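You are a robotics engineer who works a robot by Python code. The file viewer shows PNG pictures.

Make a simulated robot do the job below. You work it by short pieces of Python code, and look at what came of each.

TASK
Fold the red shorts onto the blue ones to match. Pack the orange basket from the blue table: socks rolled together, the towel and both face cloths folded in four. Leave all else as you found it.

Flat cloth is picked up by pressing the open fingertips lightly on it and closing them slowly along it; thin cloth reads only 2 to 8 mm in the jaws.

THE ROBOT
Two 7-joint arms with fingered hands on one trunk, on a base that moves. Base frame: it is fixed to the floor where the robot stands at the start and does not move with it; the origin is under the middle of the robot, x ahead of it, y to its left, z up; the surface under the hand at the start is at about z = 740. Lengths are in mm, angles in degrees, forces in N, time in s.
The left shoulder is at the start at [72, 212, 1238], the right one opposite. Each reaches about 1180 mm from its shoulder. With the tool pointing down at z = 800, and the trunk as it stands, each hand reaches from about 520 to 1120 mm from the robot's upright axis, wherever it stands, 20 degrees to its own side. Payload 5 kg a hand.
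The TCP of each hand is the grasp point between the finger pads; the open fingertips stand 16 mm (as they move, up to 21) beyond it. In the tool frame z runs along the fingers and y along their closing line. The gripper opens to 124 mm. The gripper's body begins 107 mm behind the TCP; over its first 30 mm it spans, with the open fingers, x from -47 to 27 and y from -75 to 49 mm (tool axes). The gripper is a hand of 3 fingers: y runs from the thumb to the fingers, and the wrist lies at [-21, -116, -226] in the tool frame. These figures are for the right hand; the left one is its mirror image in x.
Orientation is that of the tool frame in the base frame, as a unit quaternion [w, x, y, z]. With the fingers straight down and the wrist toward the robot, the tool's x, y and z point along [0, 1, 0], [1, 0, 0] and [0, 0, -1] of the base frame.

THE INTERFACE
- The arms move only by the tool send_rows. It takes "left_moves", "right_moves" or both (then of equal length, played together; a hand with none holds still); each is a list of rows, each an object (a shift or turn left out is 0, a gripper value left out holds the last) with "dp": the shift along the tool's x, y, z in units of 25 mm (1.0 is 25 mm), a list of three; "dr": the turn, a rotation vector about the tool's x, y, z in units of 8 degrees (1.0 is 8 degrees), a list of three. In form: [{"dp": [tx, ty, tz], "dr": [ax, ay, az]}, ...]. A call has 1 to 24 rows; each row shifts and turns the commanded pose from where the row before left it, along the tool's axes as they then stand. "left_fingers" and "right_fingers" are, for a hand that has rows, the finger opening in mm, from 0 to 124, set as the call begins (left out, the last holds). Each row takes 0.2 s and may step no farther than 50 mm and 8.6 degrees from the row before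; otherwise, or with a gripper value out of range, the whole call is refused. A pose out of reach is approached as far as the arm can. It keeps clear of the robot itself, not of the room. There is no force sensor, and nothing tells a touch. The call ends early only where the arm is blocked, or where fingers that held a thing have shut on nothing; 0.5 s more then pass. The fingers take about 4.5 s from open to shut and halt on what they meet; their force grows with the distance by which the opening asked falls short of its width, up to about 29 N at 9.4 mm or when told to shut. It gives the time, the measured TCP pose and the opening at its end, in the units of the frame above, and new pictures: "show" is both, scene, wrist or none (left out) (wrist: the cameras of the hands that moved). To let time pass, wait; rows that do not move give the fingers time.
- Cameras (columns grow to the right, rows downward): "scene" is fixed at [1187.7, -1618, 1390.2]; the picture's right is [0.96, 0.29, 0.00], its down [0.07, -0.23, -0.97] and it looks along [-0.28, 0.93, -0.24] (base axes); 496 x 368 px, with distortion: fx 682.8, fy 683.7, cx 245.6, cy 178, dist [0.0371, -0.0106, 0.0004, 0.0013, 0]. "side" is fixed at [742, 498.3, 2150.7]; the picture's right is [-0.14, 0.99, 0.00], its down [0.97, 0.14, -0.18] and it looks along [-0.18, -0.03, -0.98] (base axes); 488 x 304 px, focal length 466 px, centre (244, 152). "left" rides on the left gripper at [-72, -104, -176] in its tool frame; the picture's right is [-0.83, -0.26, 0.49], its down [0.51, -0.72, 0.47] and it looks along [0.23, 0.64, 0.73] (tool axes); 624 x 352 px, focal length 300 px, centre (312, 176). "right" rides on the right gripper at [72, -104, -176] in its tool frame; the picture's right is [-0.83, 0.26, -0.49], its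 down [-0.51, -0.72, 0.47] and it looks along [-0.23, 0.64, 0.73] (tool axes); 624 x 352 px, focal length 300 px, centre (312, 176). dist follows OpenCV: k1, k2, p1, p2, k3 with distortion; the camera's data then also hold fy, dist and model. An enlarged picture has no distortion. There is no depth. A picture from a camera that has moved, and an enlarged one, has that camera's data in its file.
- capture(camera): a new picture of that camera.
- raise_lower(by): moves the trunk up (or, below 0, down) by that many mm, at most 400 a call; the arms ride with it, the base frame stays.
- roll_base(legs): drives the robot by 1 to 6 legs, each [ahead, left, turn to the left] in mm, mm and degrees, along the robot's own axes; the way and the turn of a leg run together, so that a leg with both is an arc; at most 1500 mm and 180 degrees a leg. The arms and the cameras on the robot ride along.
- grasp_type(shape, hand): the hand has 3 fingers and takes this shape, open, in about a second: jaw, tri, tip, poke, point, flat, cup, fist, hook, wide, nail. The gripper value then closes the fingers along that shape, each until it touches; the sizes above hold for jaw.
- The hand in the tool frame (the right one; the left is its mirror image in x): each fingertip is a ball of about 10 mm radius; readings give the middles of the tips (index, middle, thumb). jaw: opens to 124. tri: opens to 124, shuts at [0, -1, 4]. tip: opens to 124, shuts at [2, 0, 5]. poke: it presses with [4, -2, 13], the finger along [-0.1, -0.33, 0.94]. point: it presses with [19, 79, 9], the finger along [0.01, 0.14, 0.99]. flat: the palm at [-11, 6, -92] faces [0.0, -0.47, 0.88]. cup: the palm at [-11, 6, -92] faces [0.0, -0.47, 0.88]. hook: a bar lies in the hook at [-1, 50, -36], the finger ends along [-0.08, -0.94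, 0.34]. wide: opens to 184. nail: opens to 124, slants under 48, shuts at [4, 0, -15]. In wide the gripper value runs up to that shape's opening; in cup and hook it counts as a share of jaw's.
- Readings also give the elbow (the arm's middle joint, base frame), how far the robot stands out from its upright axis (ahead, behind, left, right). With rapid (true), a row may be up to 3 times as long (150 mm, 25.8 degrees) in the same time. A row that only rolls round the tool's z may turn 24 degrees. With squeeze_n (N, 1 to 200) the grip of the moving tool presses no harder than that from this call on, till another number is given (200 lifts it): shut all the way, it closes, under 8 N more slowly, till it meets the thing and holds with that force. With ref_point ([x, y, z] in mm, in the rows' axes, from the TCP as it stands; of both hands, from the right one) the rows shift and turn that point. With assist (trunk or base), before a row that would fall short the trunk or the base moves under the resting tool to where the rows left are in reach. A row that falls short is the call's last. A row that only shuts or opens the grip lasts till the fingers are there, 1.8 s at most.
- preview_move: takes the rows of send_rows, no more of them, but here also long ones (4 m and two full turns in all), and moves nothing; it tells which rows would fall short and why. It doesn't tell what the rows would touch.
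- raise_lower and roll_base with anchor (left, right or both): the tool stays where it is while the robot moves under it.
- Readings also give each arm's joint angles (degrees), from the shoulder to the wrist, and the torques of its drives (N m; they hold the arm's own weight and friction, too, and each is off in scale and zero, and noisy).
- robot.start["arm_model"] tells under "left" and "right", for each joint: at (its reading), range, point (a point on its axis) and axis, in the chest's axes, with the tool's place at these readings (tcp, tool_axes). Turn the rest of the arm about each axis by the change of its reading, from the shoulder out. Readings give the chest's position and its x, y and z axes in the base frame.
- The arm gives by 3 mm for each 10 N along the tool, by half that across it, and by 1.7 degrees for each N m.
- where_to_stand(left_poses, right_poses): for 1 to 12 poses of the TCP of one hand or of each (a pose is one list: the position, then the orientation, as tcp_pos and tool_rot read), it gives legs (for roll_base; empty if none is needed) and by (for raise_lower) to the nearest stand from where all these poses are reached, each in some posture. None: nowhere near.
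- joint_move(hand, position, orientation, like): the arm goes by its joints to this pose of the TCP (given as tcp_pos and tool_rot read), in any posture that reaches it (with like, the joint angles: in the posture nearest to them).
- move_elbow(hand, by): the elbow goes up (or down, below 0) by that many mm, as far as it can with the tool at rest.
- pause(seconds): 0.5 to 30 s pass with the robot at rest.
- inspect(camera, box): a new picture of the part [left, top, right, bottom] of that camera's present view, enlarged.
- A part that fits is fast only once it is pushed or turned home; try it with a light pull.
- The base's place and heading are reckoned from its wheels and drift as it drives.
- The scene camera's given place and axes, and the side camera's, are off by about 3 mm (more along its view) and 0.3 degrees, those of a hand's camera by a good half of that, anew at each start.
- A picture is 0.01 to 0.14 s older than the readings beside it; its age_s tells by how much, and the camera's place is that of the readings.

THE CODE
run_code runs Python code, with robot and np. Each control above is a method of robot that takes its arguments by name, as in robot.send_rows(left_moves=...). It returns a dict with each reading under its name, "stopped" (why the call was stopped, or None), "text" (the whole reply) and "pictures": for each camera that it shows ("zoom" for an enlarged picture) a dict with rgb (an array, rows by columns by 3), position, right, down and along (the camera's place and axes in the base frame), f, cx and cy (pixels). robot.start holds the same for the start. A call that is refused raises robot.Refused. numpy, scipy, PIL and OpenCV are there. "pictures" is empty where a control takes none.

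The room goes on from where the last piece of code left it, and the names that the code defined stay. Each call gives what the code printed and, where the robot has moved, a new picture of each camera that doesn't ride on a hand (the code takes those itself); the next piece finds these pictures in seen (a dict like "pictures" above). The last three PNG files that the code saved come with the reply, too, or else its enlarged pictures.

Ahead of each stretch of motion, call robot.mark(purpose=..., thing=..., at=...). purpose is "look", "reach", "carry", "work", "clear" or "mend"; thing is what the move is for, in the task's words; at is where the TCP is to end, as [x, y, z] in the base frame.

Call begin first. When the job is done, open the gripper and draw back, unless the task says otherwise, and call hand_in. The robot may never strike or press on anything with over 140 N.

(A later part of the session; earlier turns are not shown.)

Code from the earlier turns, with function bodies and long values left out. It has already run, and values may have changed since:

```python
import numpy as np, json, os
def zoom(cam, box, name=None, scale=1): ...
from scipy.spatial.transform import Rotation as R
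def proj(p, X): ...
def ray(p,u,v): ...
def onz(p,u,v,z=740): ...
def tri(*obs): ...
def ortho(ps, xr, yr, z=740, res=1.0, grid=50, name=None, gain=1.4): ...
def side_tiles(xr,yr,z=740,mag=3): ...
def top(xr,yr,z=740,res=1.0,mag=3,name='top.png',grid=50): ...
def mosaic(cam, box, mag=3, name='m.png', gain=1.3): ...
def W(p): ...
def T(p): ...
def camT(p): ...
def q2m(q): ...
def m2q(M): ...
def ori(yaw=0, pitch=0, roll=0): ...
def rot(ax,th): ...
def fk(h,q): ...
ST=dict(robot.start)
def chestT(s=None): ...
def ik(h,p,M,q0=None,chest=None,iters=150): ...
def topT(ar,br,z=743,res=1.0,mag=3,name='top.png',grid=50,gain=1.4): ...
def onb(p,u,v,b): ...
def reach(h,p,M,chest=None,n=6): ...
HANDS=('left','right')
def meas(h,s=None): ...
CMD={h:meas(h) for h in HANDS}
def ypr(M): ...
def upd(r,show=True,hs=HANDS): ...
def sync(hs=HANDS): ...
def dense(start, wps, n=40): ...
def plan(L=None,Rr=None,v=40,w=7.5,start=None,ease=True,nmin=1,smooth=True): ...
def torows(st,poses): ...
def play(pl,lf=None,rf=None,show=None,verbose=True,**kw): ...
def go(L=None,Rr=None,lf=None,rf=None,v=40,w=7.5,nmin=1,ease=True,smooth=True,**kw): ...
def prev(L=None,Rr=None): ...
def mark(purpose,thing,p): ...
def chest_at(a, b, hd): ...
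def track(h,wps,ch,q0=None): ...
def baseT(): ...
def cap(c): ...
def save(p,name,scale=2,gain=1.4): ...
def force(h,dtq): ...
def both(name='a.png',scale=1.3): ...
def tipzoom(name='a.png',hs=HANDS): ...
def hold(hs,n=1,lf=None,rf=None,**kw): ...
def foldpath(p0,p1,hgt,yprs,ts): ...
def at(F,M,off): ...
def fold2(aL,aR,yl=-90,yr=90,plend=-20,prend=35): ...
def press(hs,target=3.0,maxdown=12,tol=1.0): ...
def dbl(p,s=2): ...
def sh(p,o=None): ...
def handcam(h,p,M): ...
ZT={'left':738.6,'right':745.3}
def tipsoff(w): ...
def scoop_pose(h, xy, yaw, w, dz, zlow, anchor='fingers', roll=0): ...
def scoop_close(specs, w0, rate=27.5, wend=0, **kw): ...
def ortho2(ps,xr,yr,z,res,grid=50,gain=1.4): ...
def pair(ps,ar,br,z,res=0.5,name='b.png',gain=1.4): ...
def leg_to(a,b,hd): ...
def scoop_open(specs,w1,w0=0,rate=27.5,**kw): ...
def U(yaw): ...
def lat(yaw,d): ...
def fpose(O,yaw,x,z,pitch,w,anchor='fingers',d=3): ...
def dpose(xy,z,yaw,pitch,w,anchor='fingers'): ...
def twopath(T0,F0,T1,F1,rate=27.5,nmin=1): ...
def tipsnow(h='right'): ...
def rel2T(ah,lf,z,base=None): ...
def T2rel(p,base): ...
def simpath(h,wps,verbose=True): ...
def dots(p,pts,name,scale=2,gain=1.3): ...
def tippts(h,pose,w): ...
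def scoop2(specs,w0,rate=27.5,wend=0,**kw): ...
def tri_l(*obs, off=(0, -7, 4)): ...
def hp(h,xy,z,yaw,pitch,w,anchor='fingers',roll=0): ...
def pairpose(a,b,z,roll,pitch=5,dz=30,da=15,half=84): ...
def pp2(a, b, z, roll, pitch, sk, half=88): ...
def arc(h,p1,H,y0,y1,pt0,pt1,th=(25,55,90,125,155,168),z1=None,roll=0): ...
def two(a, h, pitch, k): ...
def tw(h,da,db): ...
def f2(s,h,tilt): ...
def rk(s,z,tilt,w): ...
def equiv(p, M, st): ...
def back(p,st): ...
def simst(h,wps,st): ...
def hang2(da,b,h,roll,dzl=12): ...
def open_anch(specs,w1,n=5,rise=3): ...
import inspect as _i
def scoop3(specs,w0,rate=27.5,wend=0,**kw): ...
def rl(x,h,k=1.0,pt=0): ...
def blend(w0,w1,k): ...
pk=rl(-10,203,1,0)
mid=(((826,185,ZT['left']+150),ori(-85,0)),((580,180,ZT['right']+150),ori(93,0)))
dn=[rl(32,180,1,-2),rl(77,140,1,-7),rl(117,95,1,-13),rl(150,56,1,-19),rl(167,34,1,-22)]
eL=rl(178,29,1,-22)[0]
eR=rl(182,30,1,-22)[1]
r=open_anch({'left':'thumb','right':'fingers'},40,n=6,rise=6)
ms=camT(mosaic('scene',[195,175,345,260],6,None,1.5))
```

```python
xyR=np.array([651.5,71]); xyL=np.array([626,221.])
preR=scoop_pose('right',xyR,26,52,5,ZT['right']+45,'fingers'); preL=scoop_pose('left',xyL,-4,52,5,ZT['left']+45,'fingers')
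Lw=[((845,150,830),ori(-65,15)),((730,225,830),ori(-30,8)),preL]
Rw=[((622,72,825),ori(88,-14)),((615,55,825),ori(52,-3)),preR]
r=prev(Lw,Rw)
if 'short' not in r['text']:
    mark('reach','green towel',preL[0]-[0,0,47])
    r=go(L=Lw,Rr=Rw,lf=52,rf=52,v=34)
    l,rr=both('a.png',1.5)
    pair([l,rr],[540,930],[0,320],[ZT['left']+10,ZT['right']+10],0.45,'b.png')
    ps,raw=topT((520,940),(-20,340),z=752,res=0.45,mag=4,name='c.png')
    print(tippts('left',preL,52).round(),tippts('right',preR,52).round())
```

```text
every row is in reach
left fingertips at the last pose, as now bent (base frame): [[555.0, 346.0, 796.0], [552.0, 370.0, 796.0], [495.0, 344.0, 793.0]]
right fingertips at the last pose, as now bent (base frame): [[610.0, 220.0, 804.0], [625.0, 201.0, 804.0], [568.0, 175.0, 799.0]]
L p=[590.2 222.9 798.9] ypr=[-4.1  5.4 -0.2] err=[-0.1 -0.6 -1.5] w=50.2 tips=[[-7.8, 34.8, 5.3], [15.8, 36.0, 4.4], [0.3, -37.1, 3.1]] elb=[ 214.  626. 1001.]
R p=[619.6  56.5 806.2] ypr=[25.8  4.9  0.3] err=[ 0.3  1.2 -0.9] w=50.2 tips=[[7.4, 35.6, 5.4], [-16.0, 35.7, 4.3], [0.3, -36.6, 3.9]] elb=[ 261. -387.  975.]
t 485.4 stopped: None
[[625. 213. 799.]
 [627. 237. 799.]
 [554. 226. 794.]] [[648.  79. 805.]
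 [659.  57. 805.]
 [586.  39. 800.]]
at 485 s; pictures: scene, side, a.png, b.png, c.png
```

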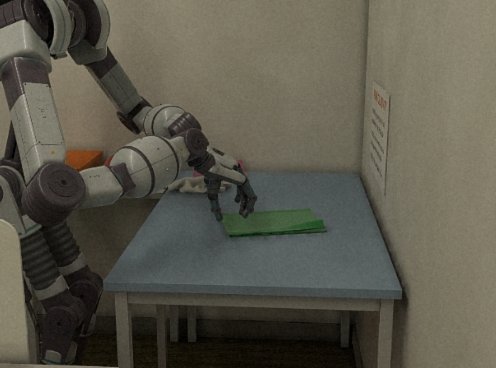

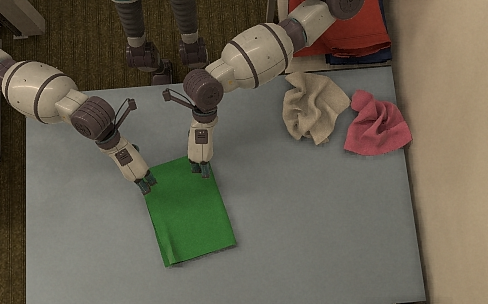

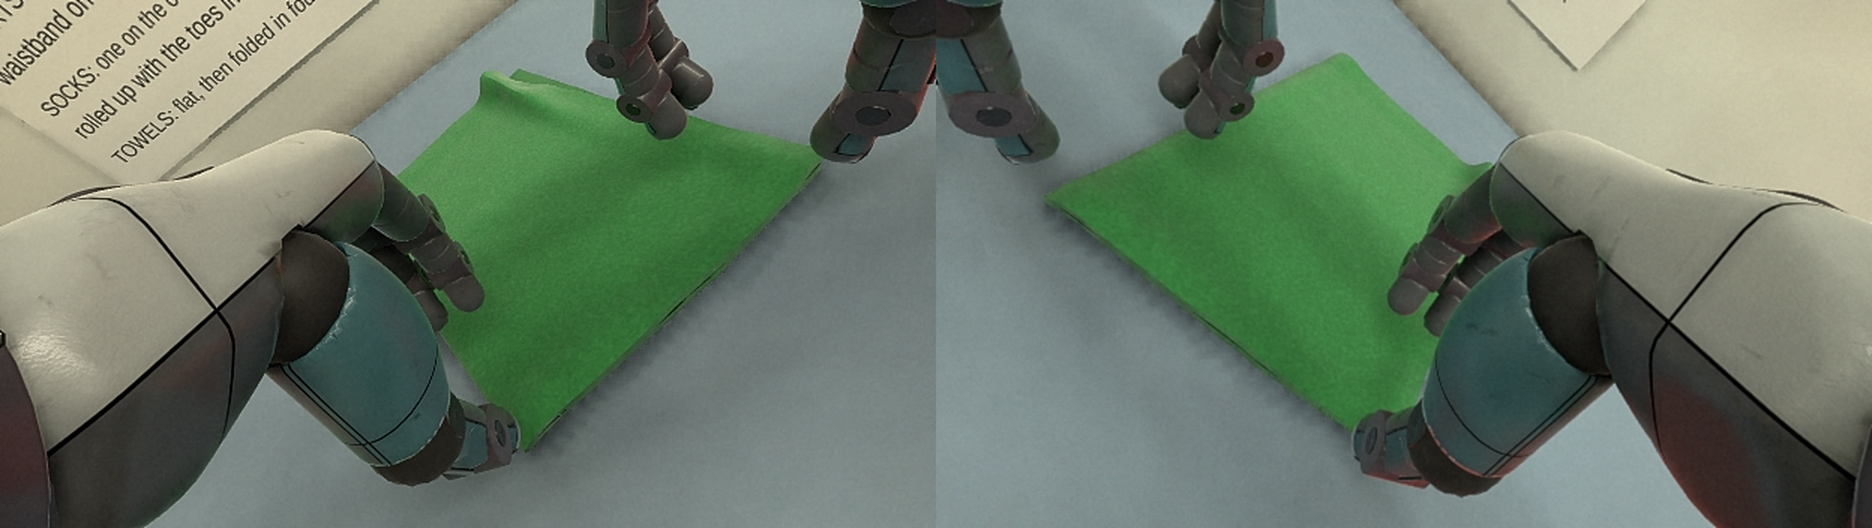

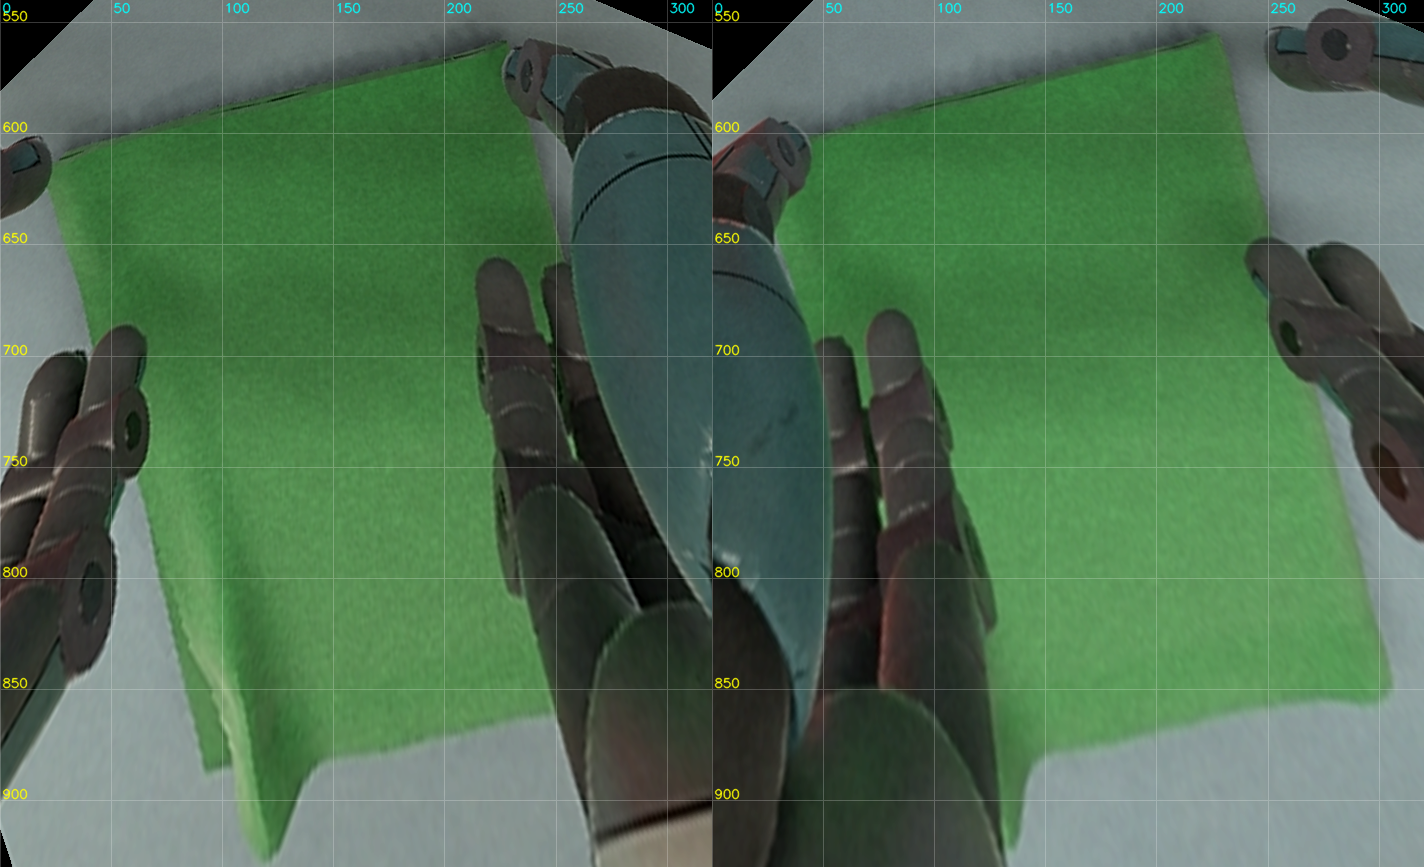

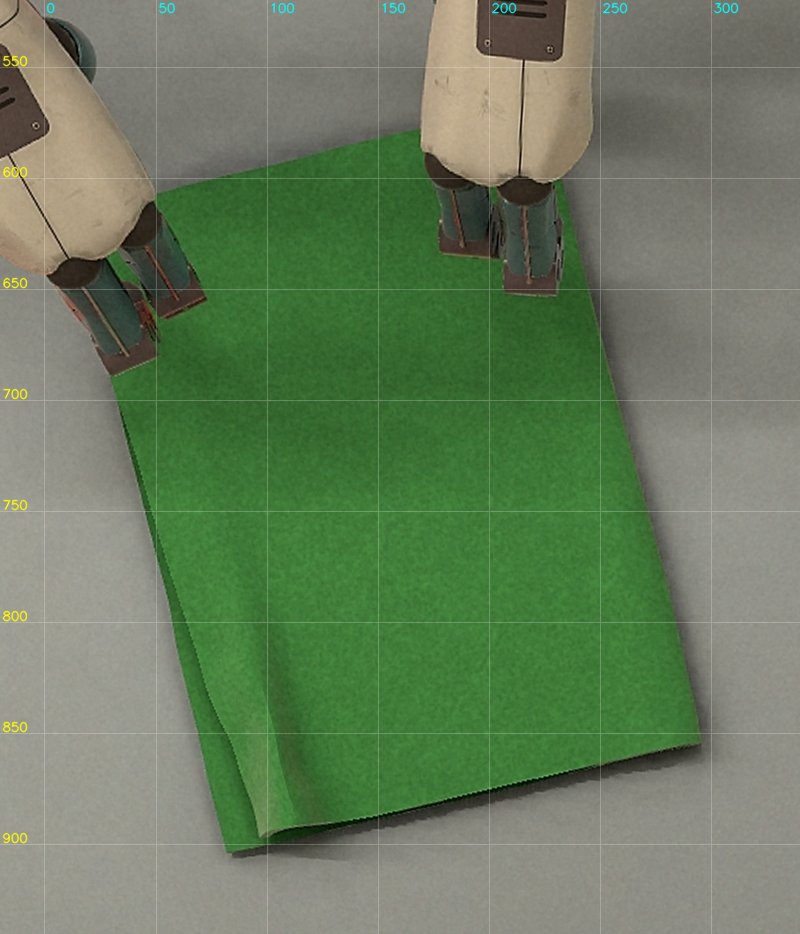

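```python
def two_(c,z,hd,pitch,sep=147,toe=15,dzr=6.7):
    # c: centre of held edge (T frame), hd: heading of the pair
    c=np.array(c,float); lft=np.array([-np.sin(np.radians(hd)),np.cos(np.radians(hd))])
    Rz=lambda d:R.from_euler('z',d,degrees=True).as_matrix()
    Mp=lambda t:Rz(hd)@R.from_euler('y',-pitch,degrees=True).as_matrix()@ori(t,0)
    return ((*(c+lft*sep/2),z),Mp(-toe)),((*(c-lft*sep/2),z+dzr),Mp(toe))
print(baseT(), ST.get('chest') if isinstance(ST,dict) else None)
lift=[two_((640,143),800,14,5),two_((700,155),900,12,10),two_((735,150),1020,8,15),two_((690,130),1140,3,20)]
for h,i in (('left',0),('right',1)): o=simpath(h,[w[i] for w in lift])
st=(60,50,90)
for pt in (10,20,30):
    bk=[two_((-110,690),1140,90,20),two_((-110,790),1060,90,pt),two_((-110,785),1000,90,pt),two_((-110,650),890,90,10),two_((-110,760),790,90,5)]
    for h,i in (('left',0),('right',1)): o,E=simst(h,[w[i] for w in bk],st)
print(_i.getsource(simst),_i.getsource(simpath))
```

```text
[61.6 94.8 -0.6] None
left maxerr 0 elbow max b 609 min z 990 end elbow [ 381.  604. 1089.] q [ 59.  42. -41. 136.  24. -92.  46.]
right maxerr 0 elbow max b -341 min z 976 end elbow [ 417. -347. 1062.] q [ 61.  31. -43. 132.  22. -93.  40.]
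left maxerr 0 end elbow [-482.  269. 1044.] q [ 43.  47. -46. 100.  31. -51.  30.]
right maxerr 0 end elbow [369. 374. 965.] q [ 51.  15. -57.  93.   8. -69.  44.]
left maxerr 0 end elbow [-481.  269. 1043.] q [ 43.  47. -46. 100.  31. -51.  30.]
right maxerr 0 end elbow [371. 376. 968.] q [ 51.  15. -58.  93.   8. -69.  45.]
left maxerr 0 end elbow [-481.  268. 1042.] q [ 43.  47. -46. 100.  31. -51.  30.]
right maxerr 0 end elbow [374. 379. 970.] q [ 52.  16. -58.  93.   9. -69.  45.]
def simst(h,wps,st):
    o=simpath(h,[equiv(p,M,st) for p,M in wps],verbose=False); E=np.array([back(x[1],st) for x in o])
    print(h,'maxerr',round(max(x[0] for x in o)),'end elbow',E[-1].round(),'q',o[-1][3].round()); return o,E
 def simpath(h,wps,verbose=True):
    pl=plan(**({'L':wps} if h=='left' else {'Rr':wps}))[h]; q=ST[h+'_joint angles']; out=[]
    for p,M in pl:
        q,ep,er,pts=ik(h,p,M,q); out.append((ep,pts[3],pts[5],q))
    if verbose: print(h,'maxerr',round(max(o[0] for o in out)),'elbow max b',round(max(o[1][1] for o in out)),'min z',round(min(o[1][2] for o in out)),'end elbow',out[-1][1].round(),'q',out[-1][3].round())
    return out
at 485 s; pictures: none, as the robot has not moved
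```

```python
xyR=np.array([653.5,67]); xyL=np.array([622.5,207.])
gR=scoop_pose('right',xyR,29,52,6,ZT['right']-3,'fingers'); gL=scoop_pose('left',xyL,-1,52,6,ZT['left']-3,'fingers')
mL=(gL[0]+[0,2,20],gL[1]); mR=(gR[0]+[0,0,20],gR[1])
r=go(L=[mL,gL],Rr=[mR,gR],v=18)
e={h:meas(h)[0][2]-CMD[h][0][2] for h in HANDS}; print(e)
l,rr=both('a.png',1.5)
```

```text
L p=[585.1 206.3 756. ] ypr=[-0.9  5.7 -0.3] err=[-1.6 -1.4  3.1] w=50.8 tips=[[-7.8, 34.8, 5.3], [15.8, 36.0, 4.4], [0.1, -36.2, 3.4]] elb=[203. 599. 975.]
R p=[621.8  51.3 762.8] ypr=[29.   5.7  0.2] err=[-0.4  1.7  3.2] w=50.8 tips=[[7.4, 35.6, 5.4], [-16.0, 35.7, 4.3], [0.1, -35.9, 3.0]] elb=[ 252. -392.  976.]
t 486.7 stopped: None
{'left': np.float64(3.091191871965748), 'right': np.float64(3.1911918719657706)}
at 487 s; pictures: scene, side, a.png
```

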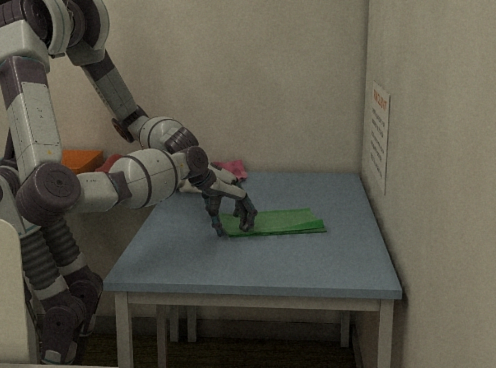

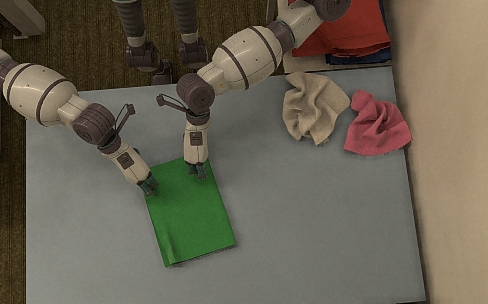

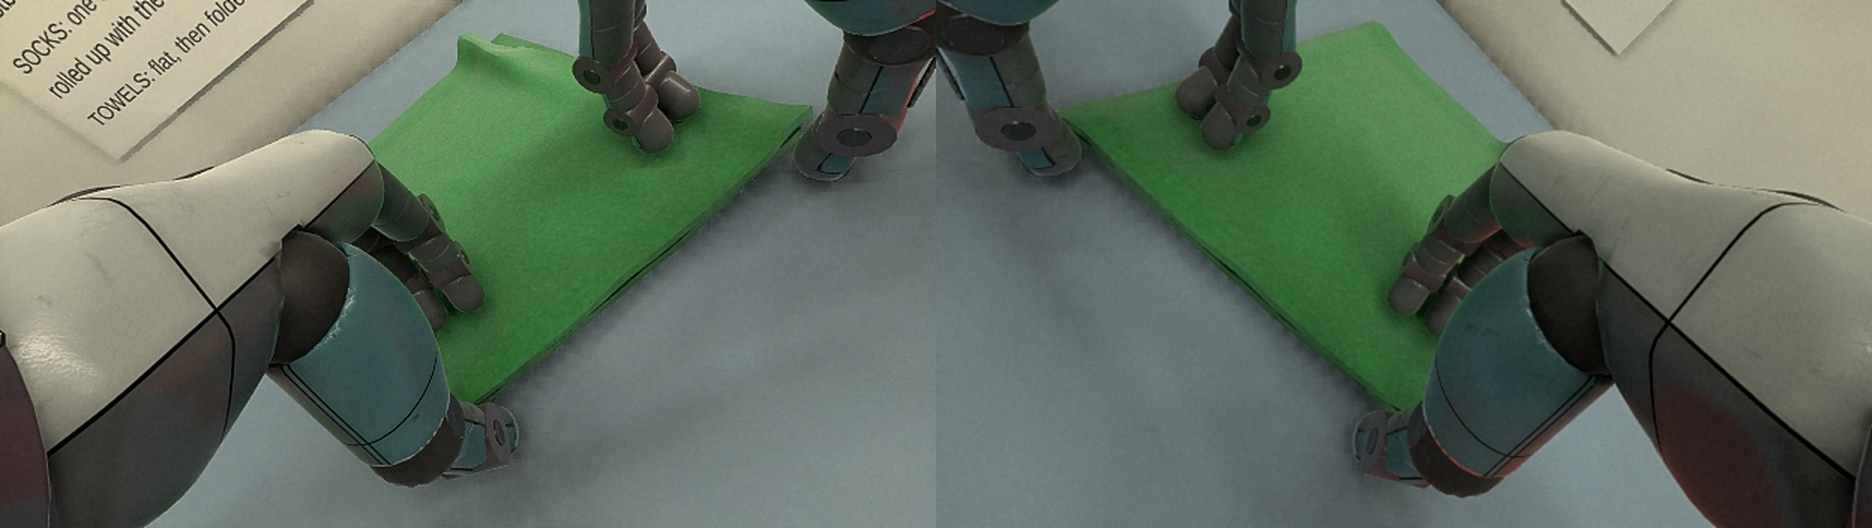

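```python
r=scoop2({'left':dict(xy=xyL,yaw=-1,dz=6,dz1=2,zlow=ZT['left']-3,zlow1=ZT['left']-1.5),
          'right':dict(xy=xyR,yaw=29,dz=6,dz1=2,zlow=ZT['right']-3,zlow1=ZT['right']-1.5)},51,verbose=False)
r=hold(HANDS,1,lf=0,rf=0)
pL,pR=meas('left')[0],meas('right')[0]; c0=(pL+pR)[:2]/2; sep=np.linalg.norm((pL-pR)[:2]); hd0=np.degrees(np.arctan2(-(pL-pR)[0],(pL-pR)[1])); print(c0,sep,hd0)
w1=two_(c0+14*np.array([.969,.248]),ZT['left']+80,hd0,8,sep)
mark('carry','green towel',(-110,760,790))
r=go(L=[w1[0]],Rr=[w1[1]],v=20)
l,rr=both('a.png',1.5)
ms=camT(mosaic('scene',[195,165,345,260],6,None,1.5)); save(ms,'c.png',1.3,1.7)
```

```text
L p=[610.3 204.2 756.8] ypr=[-0.7  9.8 -0.3] err=[-2.  -3.   4.4] w=0.0 tips=[[-8.5, 2.6, 5.1], [16.2, 3.7, 4.6], [0.3, -17.4, 3.9]] elb=[208. 593. 972.]
R p=[644.   63.6 763.4] ypr=[28.9  9.7  0. ] err=[-0.6  1.5  4.3] w=0.0 tips=[[9.1, 4.8, 6.1], [-15.9, 3.8, 3.9], [0.5, -16.4, 3.6]] elb=[ 253. -380.  968.]
t 490.1 stopped: None
[627.1 133.9] 144.58426608728902 13.494162528420224
L p=[623.4 206.4 817.3] ypr=[-1.4  7.7  2.2] err=[-0.4 -1.3 -1.3] w=0.0 tips=[[-8.5, 2.6, 5.1], [15.7, 3.7, 4.3], [0.3, -17.4, 3.9]] elb=[241. 594. 983.]
R p=[658.3  68.2 823.7] ypr=[28.6  7.7 -1.8] err=[ 0.7  1.1 -1.6] w=0.0 tips=[[9.1, 4.8, 6.1], [-17.8, 2.8, 4.2], [0.5, -16.4, 3.6]] elb=[ 286. -375.  979.]
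t 492.3 stopped: None
at 492 s; pictures: scene, side, a.png, c.png
```

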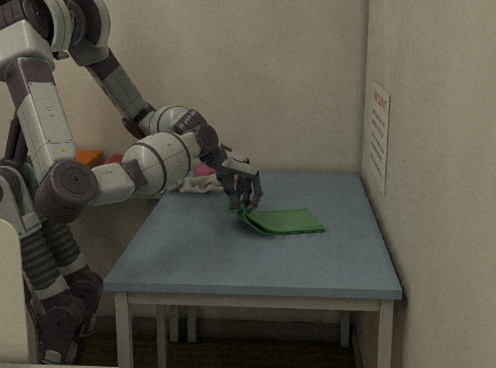

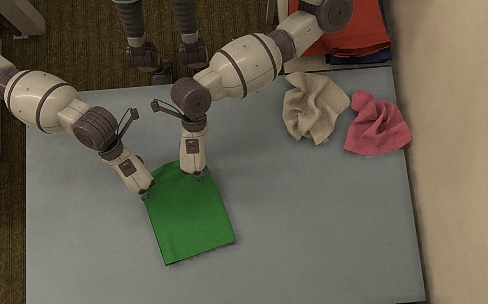

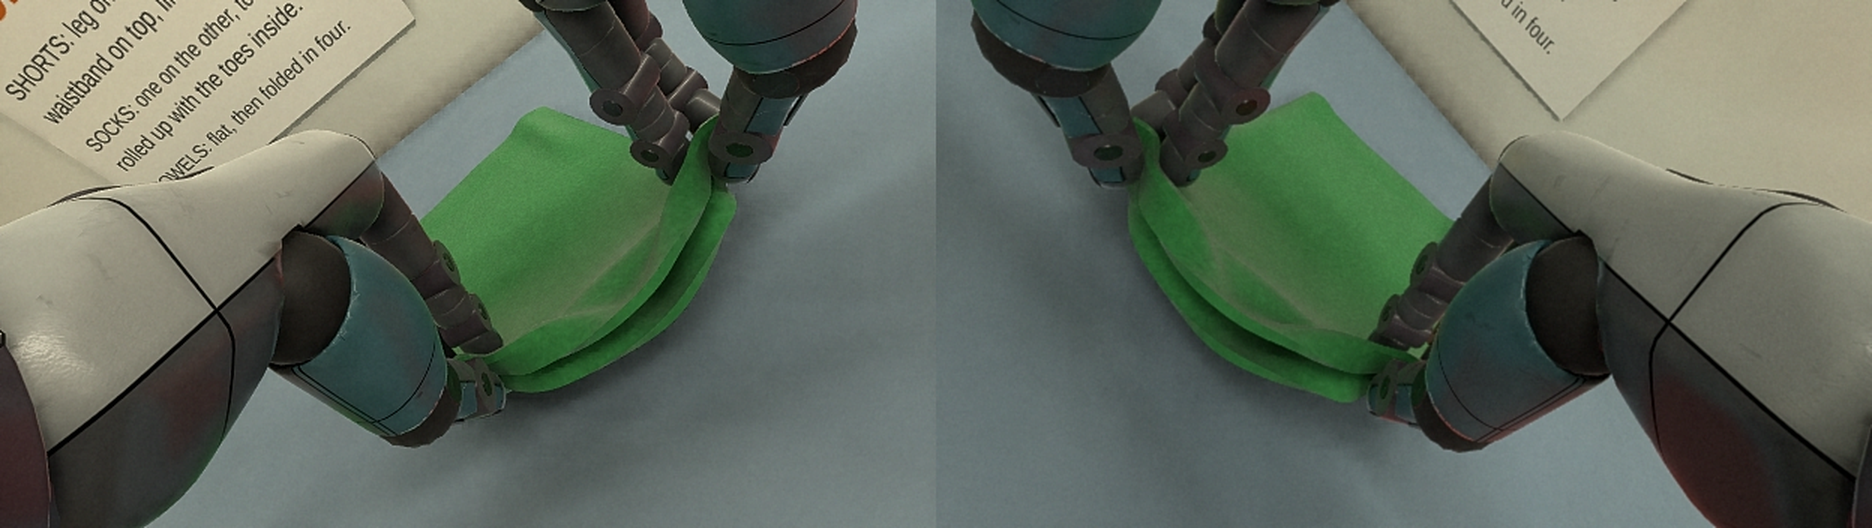

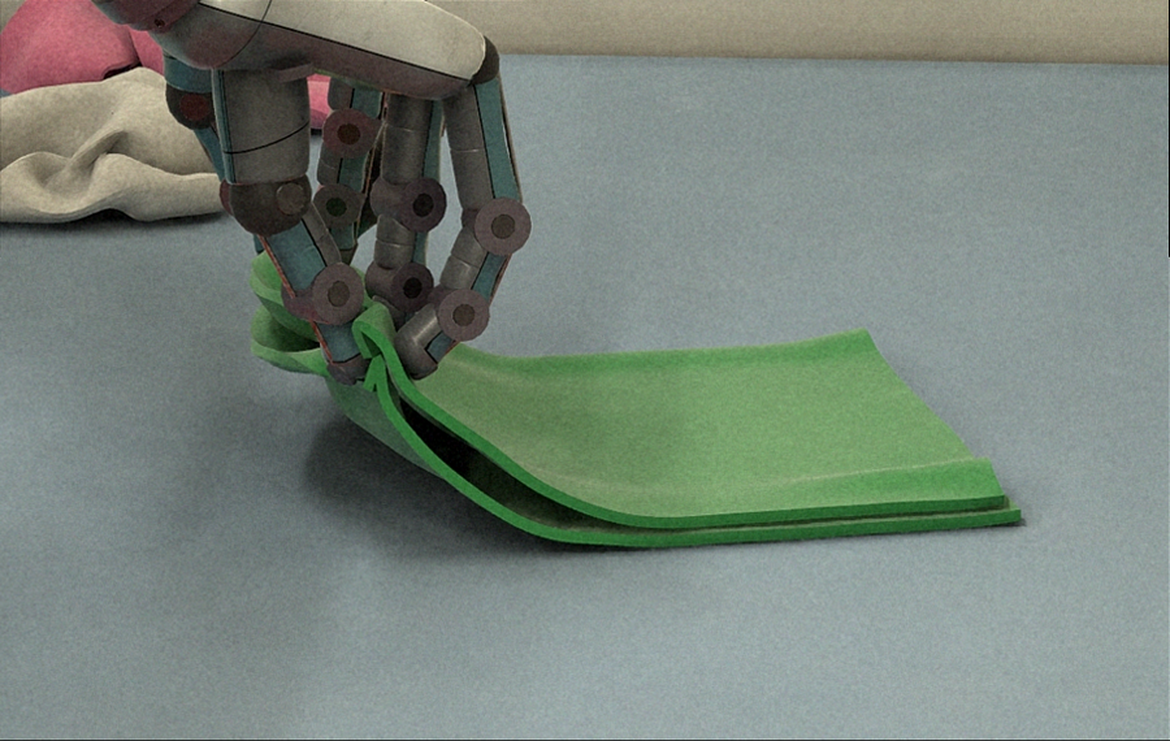

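```python
u2=np.array([.969,.248])
lift=[two_(c0+48*u2,ZT['left']+165,13,12,149),two_(c0+100*u2,ZT['left']+245,11,15,151),two_(c0+112*u2,ZT['left']+310,7,18,151),two_((700,160),1140,0,20,151)]
r=prev([w[0] for w in lift],[w[1] for w in lift])
if 'short' not in r['text']:
    r=go(L=[w[0] for w in lift],Rr=[w[1] for w in lift],v=26)
    l,rr=both('a.png',1.5)
    ms=camT(mosaic('scene',[195,85,345,245],4,None,1.5)); save(ms,'c.png',1.3,1.7)
    ms2=camT(mosaic('scene',[0,90,200,260],4,None,1.5)); save(ms2,'b.png',1.2,1.7)
```

```text
every row is in reach
left fingertips at the last pose, as now bent (base frame): [[633.0, 378.0, 1134.0], [634.0, 402.0, 1137.0], [613.0, 387.0, 1129.0]]
right fingertips at the last pose, as now bent (base frame): [[666.0, 251.0, 1140.0], [676.0, 227.0, 1144.0], [652.0, 234.0, 1136.0]]
L p=[ 699.6  235.1 1137.7] ypr=[-15.6  19.    5.3] err=[-0.4 -0.4 -2.3] w=0.0 tips=[[-8.8, 5.1, 4.7], [15.7, 3.7, 4.3], [-1.1, -15.6, 3.9]] elb=[ 354.  636. 1102.]
R p=[ 701.2   85.6 1145. ] ypr=[15.7 19.  -5.5] err=[ 1.2  1.1 -1.7] w=0.0 tips=[[9.1, 4.8, 6.1], [-17.8, 2.8, 4.2], [-1.0, -15.3, 4.3]] elb=[ 436. -307. 1056.]
t 496.5 stopped: None
at 500 s; pictures: scene, side, a.png, c.png, b.png
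```

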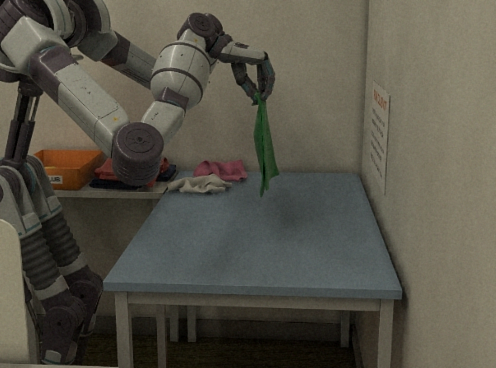

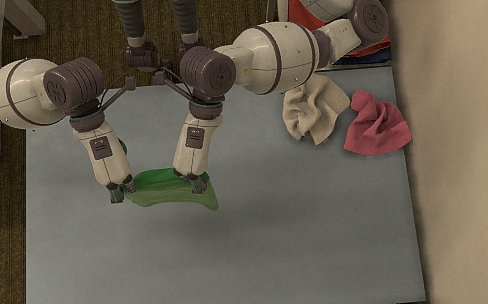

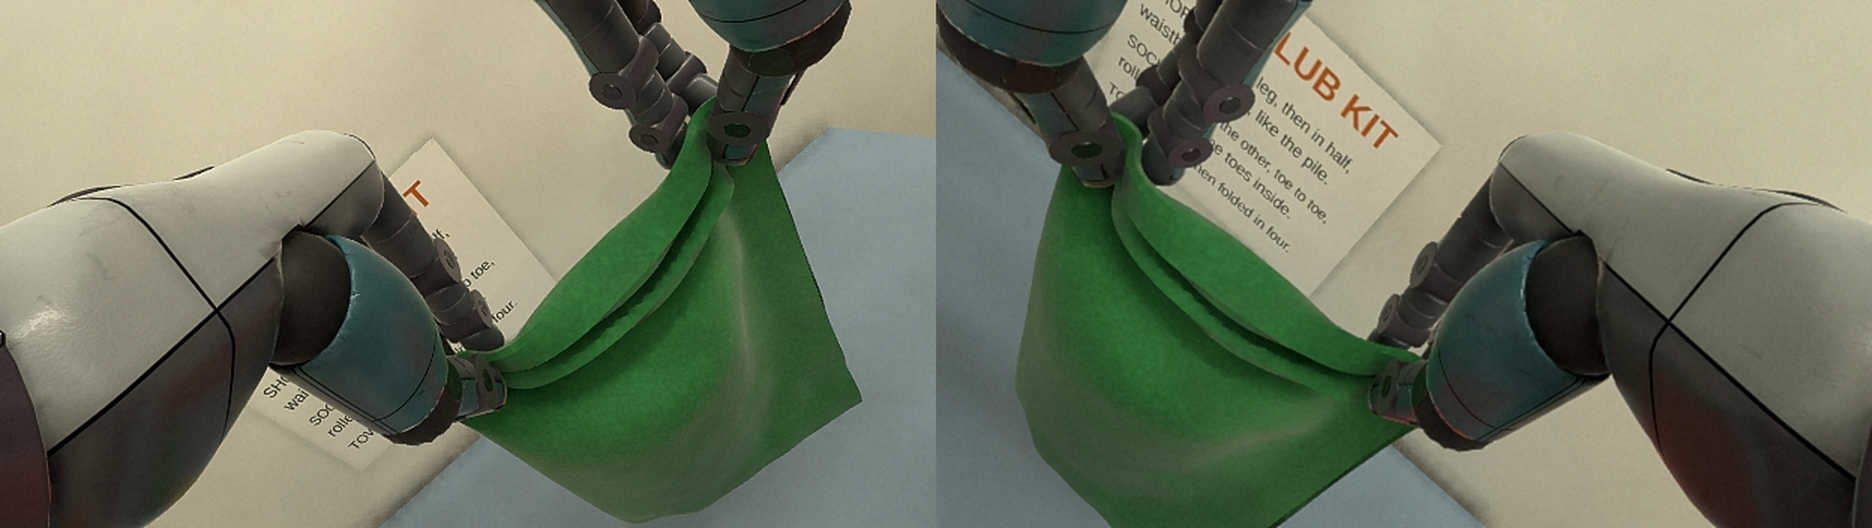

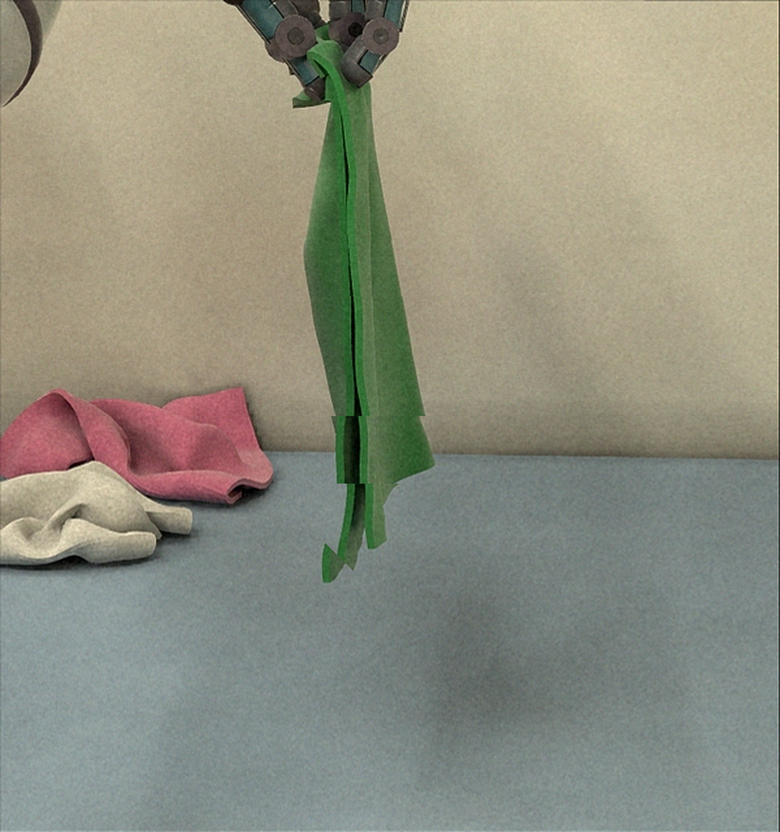

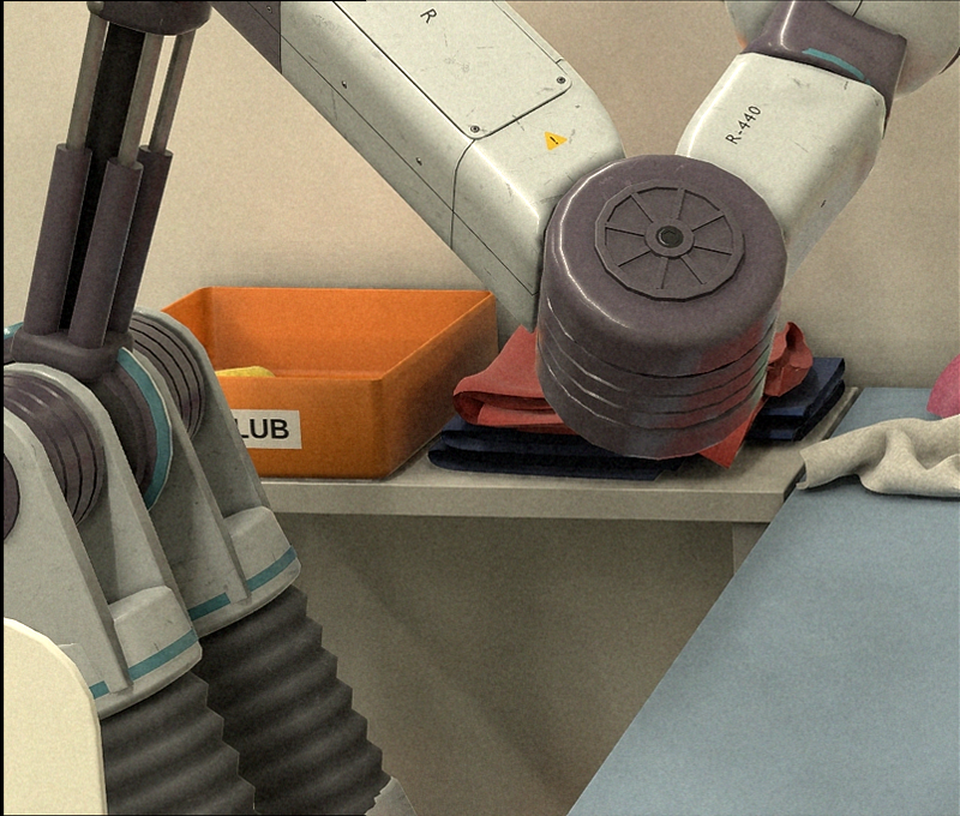

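```python
sc=cap('scene')
o_,d_=ray(sc,262,196) if True else None
t=(50-o_[1])/d_[1]; zb=(o_+t*d_); print(zb)
if zb[2]>850:
    r=robot.roll_base(legs=[leg_to(60,50,90)]); upd(r); sync(); print(baseT())
    l,rr=both('a.png',1.5)
    ms=camT(mosaic('scene',[0,40,200,215],3,None,1.5)); save(ms,'c.png',1.4,1.7)
```

```text
[710.9  50.  861.5]
L p=[-106.8  676.9 1137.4] ypr=[76.5 19.2  5.4] err=[-806.8  441.4   -2.6] w=0.0 tips=[[-9.6, 1.4, 5.8], [14.4, 5.3, 5.5], [2.9, -15.2, 4.3]] elb=[-494.  315. 1102.]
R p=[  42.6  685.  1144.8] ypr=[108.1  19.   -5.6] err=[-657.4  600.5   -1.9] w=0.0 tips=[[10.2, 4.8, 6.5], [-15.0, 2.0, 4.0], [2.1, -15.0, 4.1]] elb=[ 445.  436. 1056.]
t 504.6 stopped: None
[64.2 45.1 92. ]
at 506 s; pictures: scene, side, a.png, c.png
```

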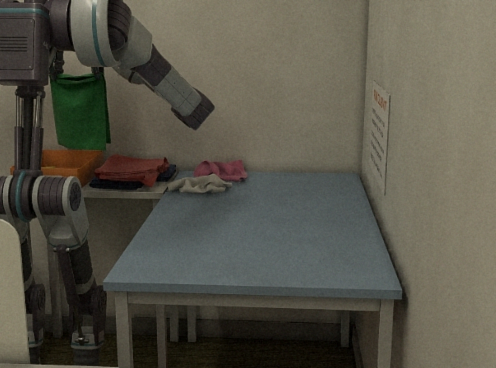

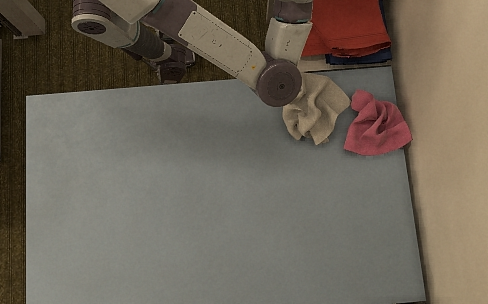

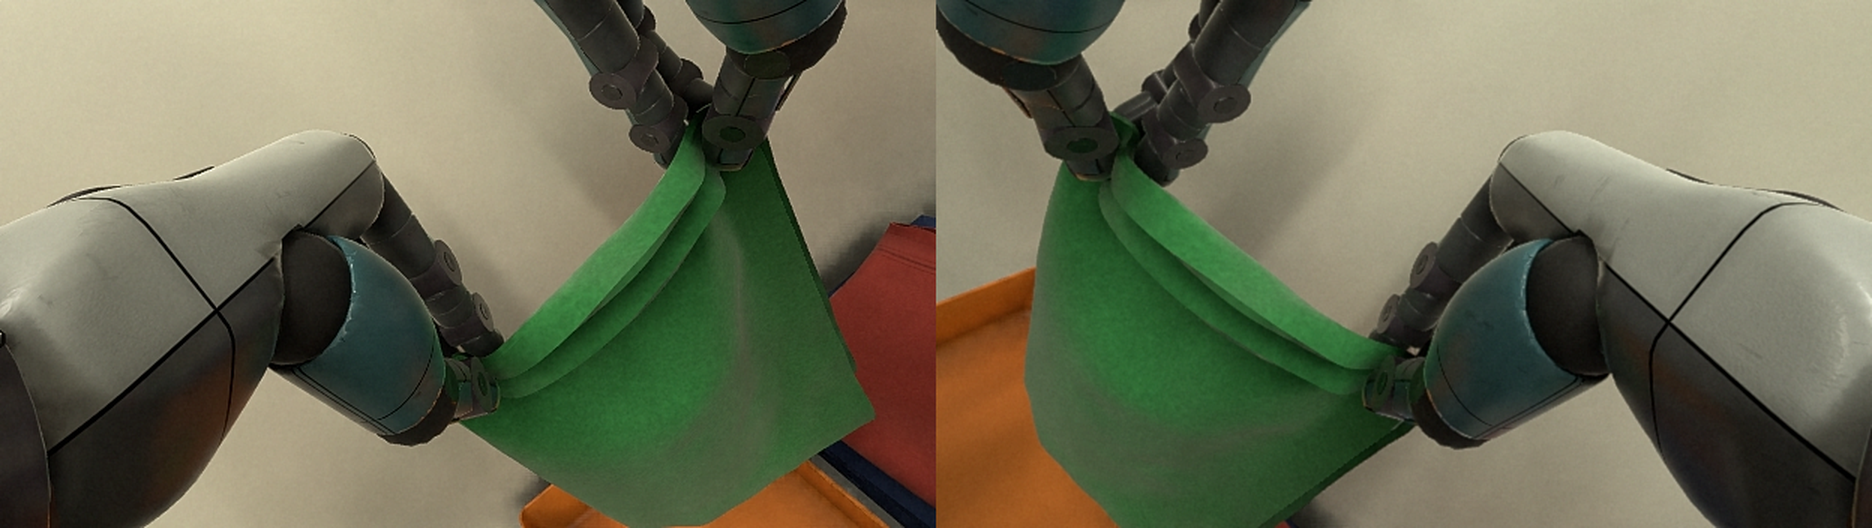

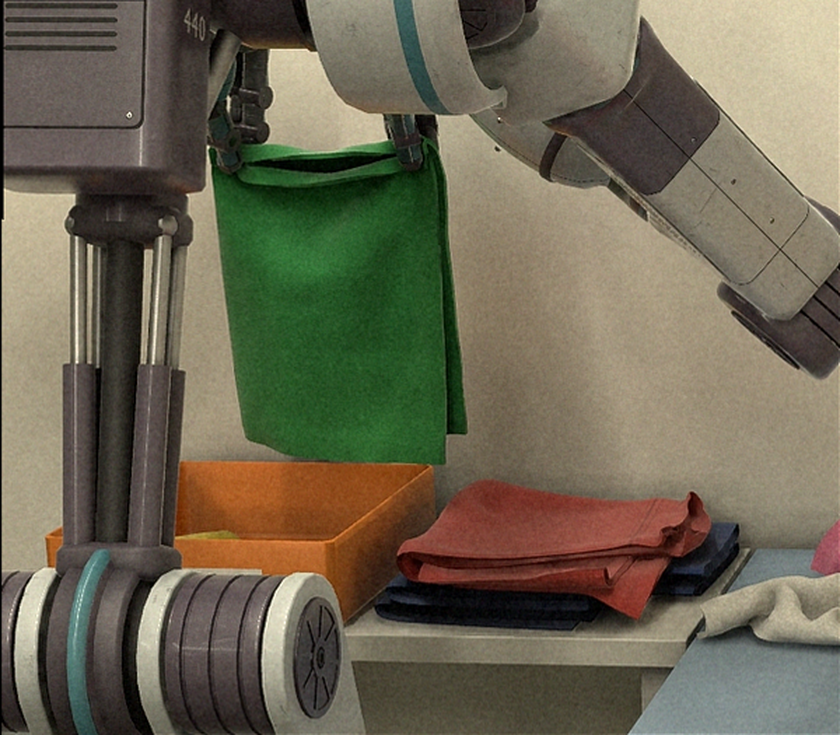

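```python
zl=camT(zoom('left',[330,250,624,352])); save(zl,'a.png',2,1.3)
print(zl['rgb'].shape)
print('far-left',onz(l,522/1.5,508/1.5,816.6),'far-right',onz(l,808/1.5,464/1.5,816.6), 'right wall',onz(l,880/1.5,525/1.5,816.6))
print('R cam far rim',onz(rr,(1035-936)/1.5,268/1.5,823.3),onz(rr,2/1.5,302/1.5,823.3))
# towel corners from scene mosaic & left cam
k=ms['rgb'].shape[1]/840
print('lower right',tri((ms,444*k,463*k),(l,875/1.5,417/1.5)))
def onb(p,u,v,b):
    o_,d_=ray(p,u,v); return o_+d_*(b-o_[1])/d_[1]
for nm,(u,v) in dict(ll=(248,440),lr=(444,463),lr2=(466,433),rimfr=(433,465),rimnr=(335,541),tl=(230,165),tr=(408,160)).items():
    print(nm,[onb(ms,u*k,v*k,b).round() for b in ((831,) if nm=='rimfr' else (505,) if nm=='rimnr' else (670,700,730))])
```

```text
(352, 624, 3)
far-left [-243.2  829.9  816.6] far-right [  6.1 698.7 816.6] right wall [  7.2 643.4 816.6]
R cam far rim [-250.7  802.4  823.3] [-250.4  721.3  823.3]
lower right (array([ 70.3, 687.7, 849.9]), [10.49560436758511, 10.495604367585205])
ll [array([-95., 670., 877.]), array([-106.,  700.,  871.]), array([-117.,  730.,  865.])]
lr [array([ 85., 670., 858.]), array([ 77., 700., 852.]), array([ 68., 730., 846.])]
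lr2 [array([107., 670., 886.]), array([ 99., 700., 880.]), array([ 91., 730., 874.])]
rimfr [array([ 29., 831., 822.])]
rimnr [array([ 33., 505., 824.])]
tl [array([ -95.,  670., 1127.]), array([-105.,  700., 1124.]), array([-116.,  730., 1121.])]
tr [array([  67.,  670., 1132.]), array([  58.,  700., 1129.]), array([  49.,  730., 1126.])]
at 506 s; pictures: a.png
```

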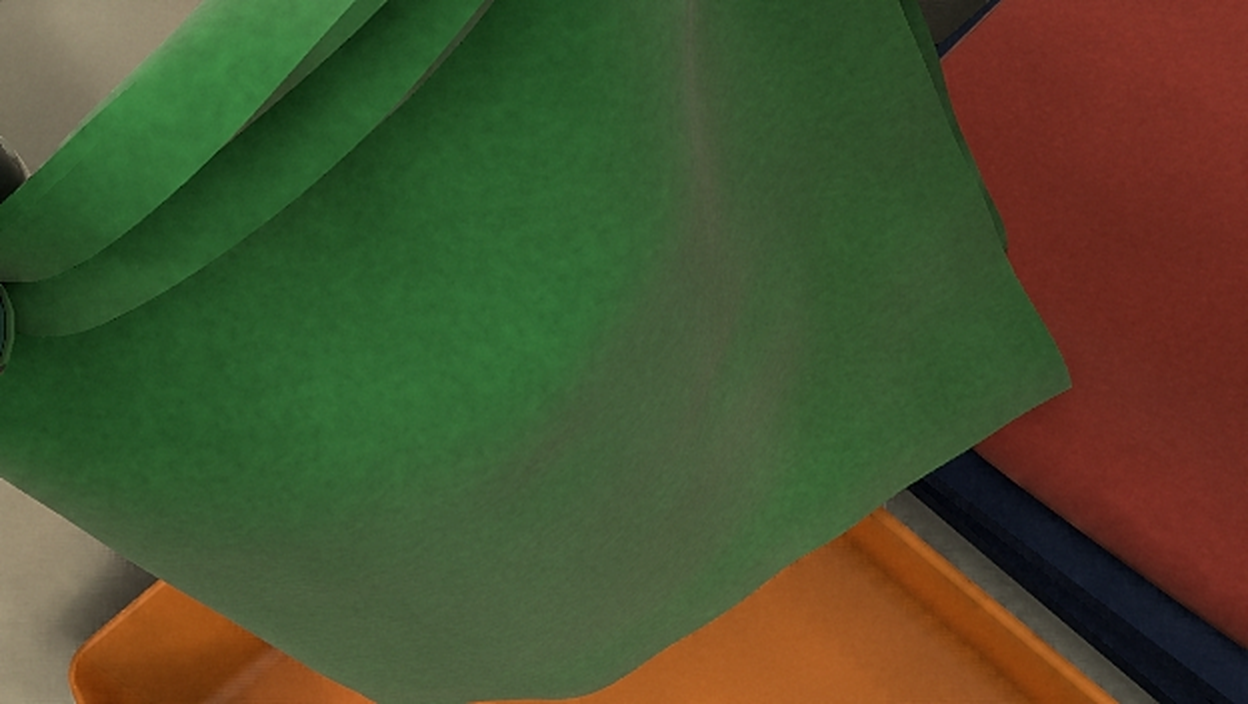

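```python
Wp=[two_((-105,745),1140,91,20,151),two_((-121,765),1115,90,20,151),two_((-121,770),1045,90,20,151)]
r=prev([w[0] for w in Wp],[w[1] for w in Wp])
if 'short' not in r['text']:
    r=go(L=[w[0] for w in Wp[:2]],Rr=[w[1] for w in Wp[:2]],v=18)
    r=robot.pause(seconds=0.6)
    l,rr=both('a.png',1.5)
    ms=camT(mosaic('scene',[0,60,160,200],3,None,1.5)); save(ms,'c.png',1.4,1.7)
    pair([l,rr],[-300,60],[600,900],[816.6,823.3],0.5,'b.png')
```

```text
every row is in reach
left fingertips at the last pose, as now bent (base frame): [[-356.0, 709.0, 1040.0], [-379.0, 712.0, 1043.0], [-369.0, 692.0, 1036.0]]
right fingertips at the last pose, as now bent (base frame): [[-230.0, 742.0, 1047.0], [-205.0, 749.0, 1050.0], [-213.0, 728.0, 1043.0]]
L p=[-197.2  764.4 1114.7] ypr=[74.  19.1  5.5] err=[-0.7 -0.6 -0.3] w=0.0 tips=[[-9.6, 1.4, 5.8], [14.4, 5.3, 5.5], [2.9, -15.2, 4.3]] elb=[-523.  286. 1120.]
R p=[ -46.5  764.8 1121.5] ypr=[106.2  19.3  -5.5] err=[-1.  -0.2 -0.2] w=0.0 tips=[[10.2, 4.8, 6.5], [-15.0, 2.0, 4.0], [2.1, -15.0, 4.1]] elb=[ 361.  471. 1062.]
t 508.6 stopped: None
at 510 s; pictures: scene, side, a.png, c.png, b.png
```

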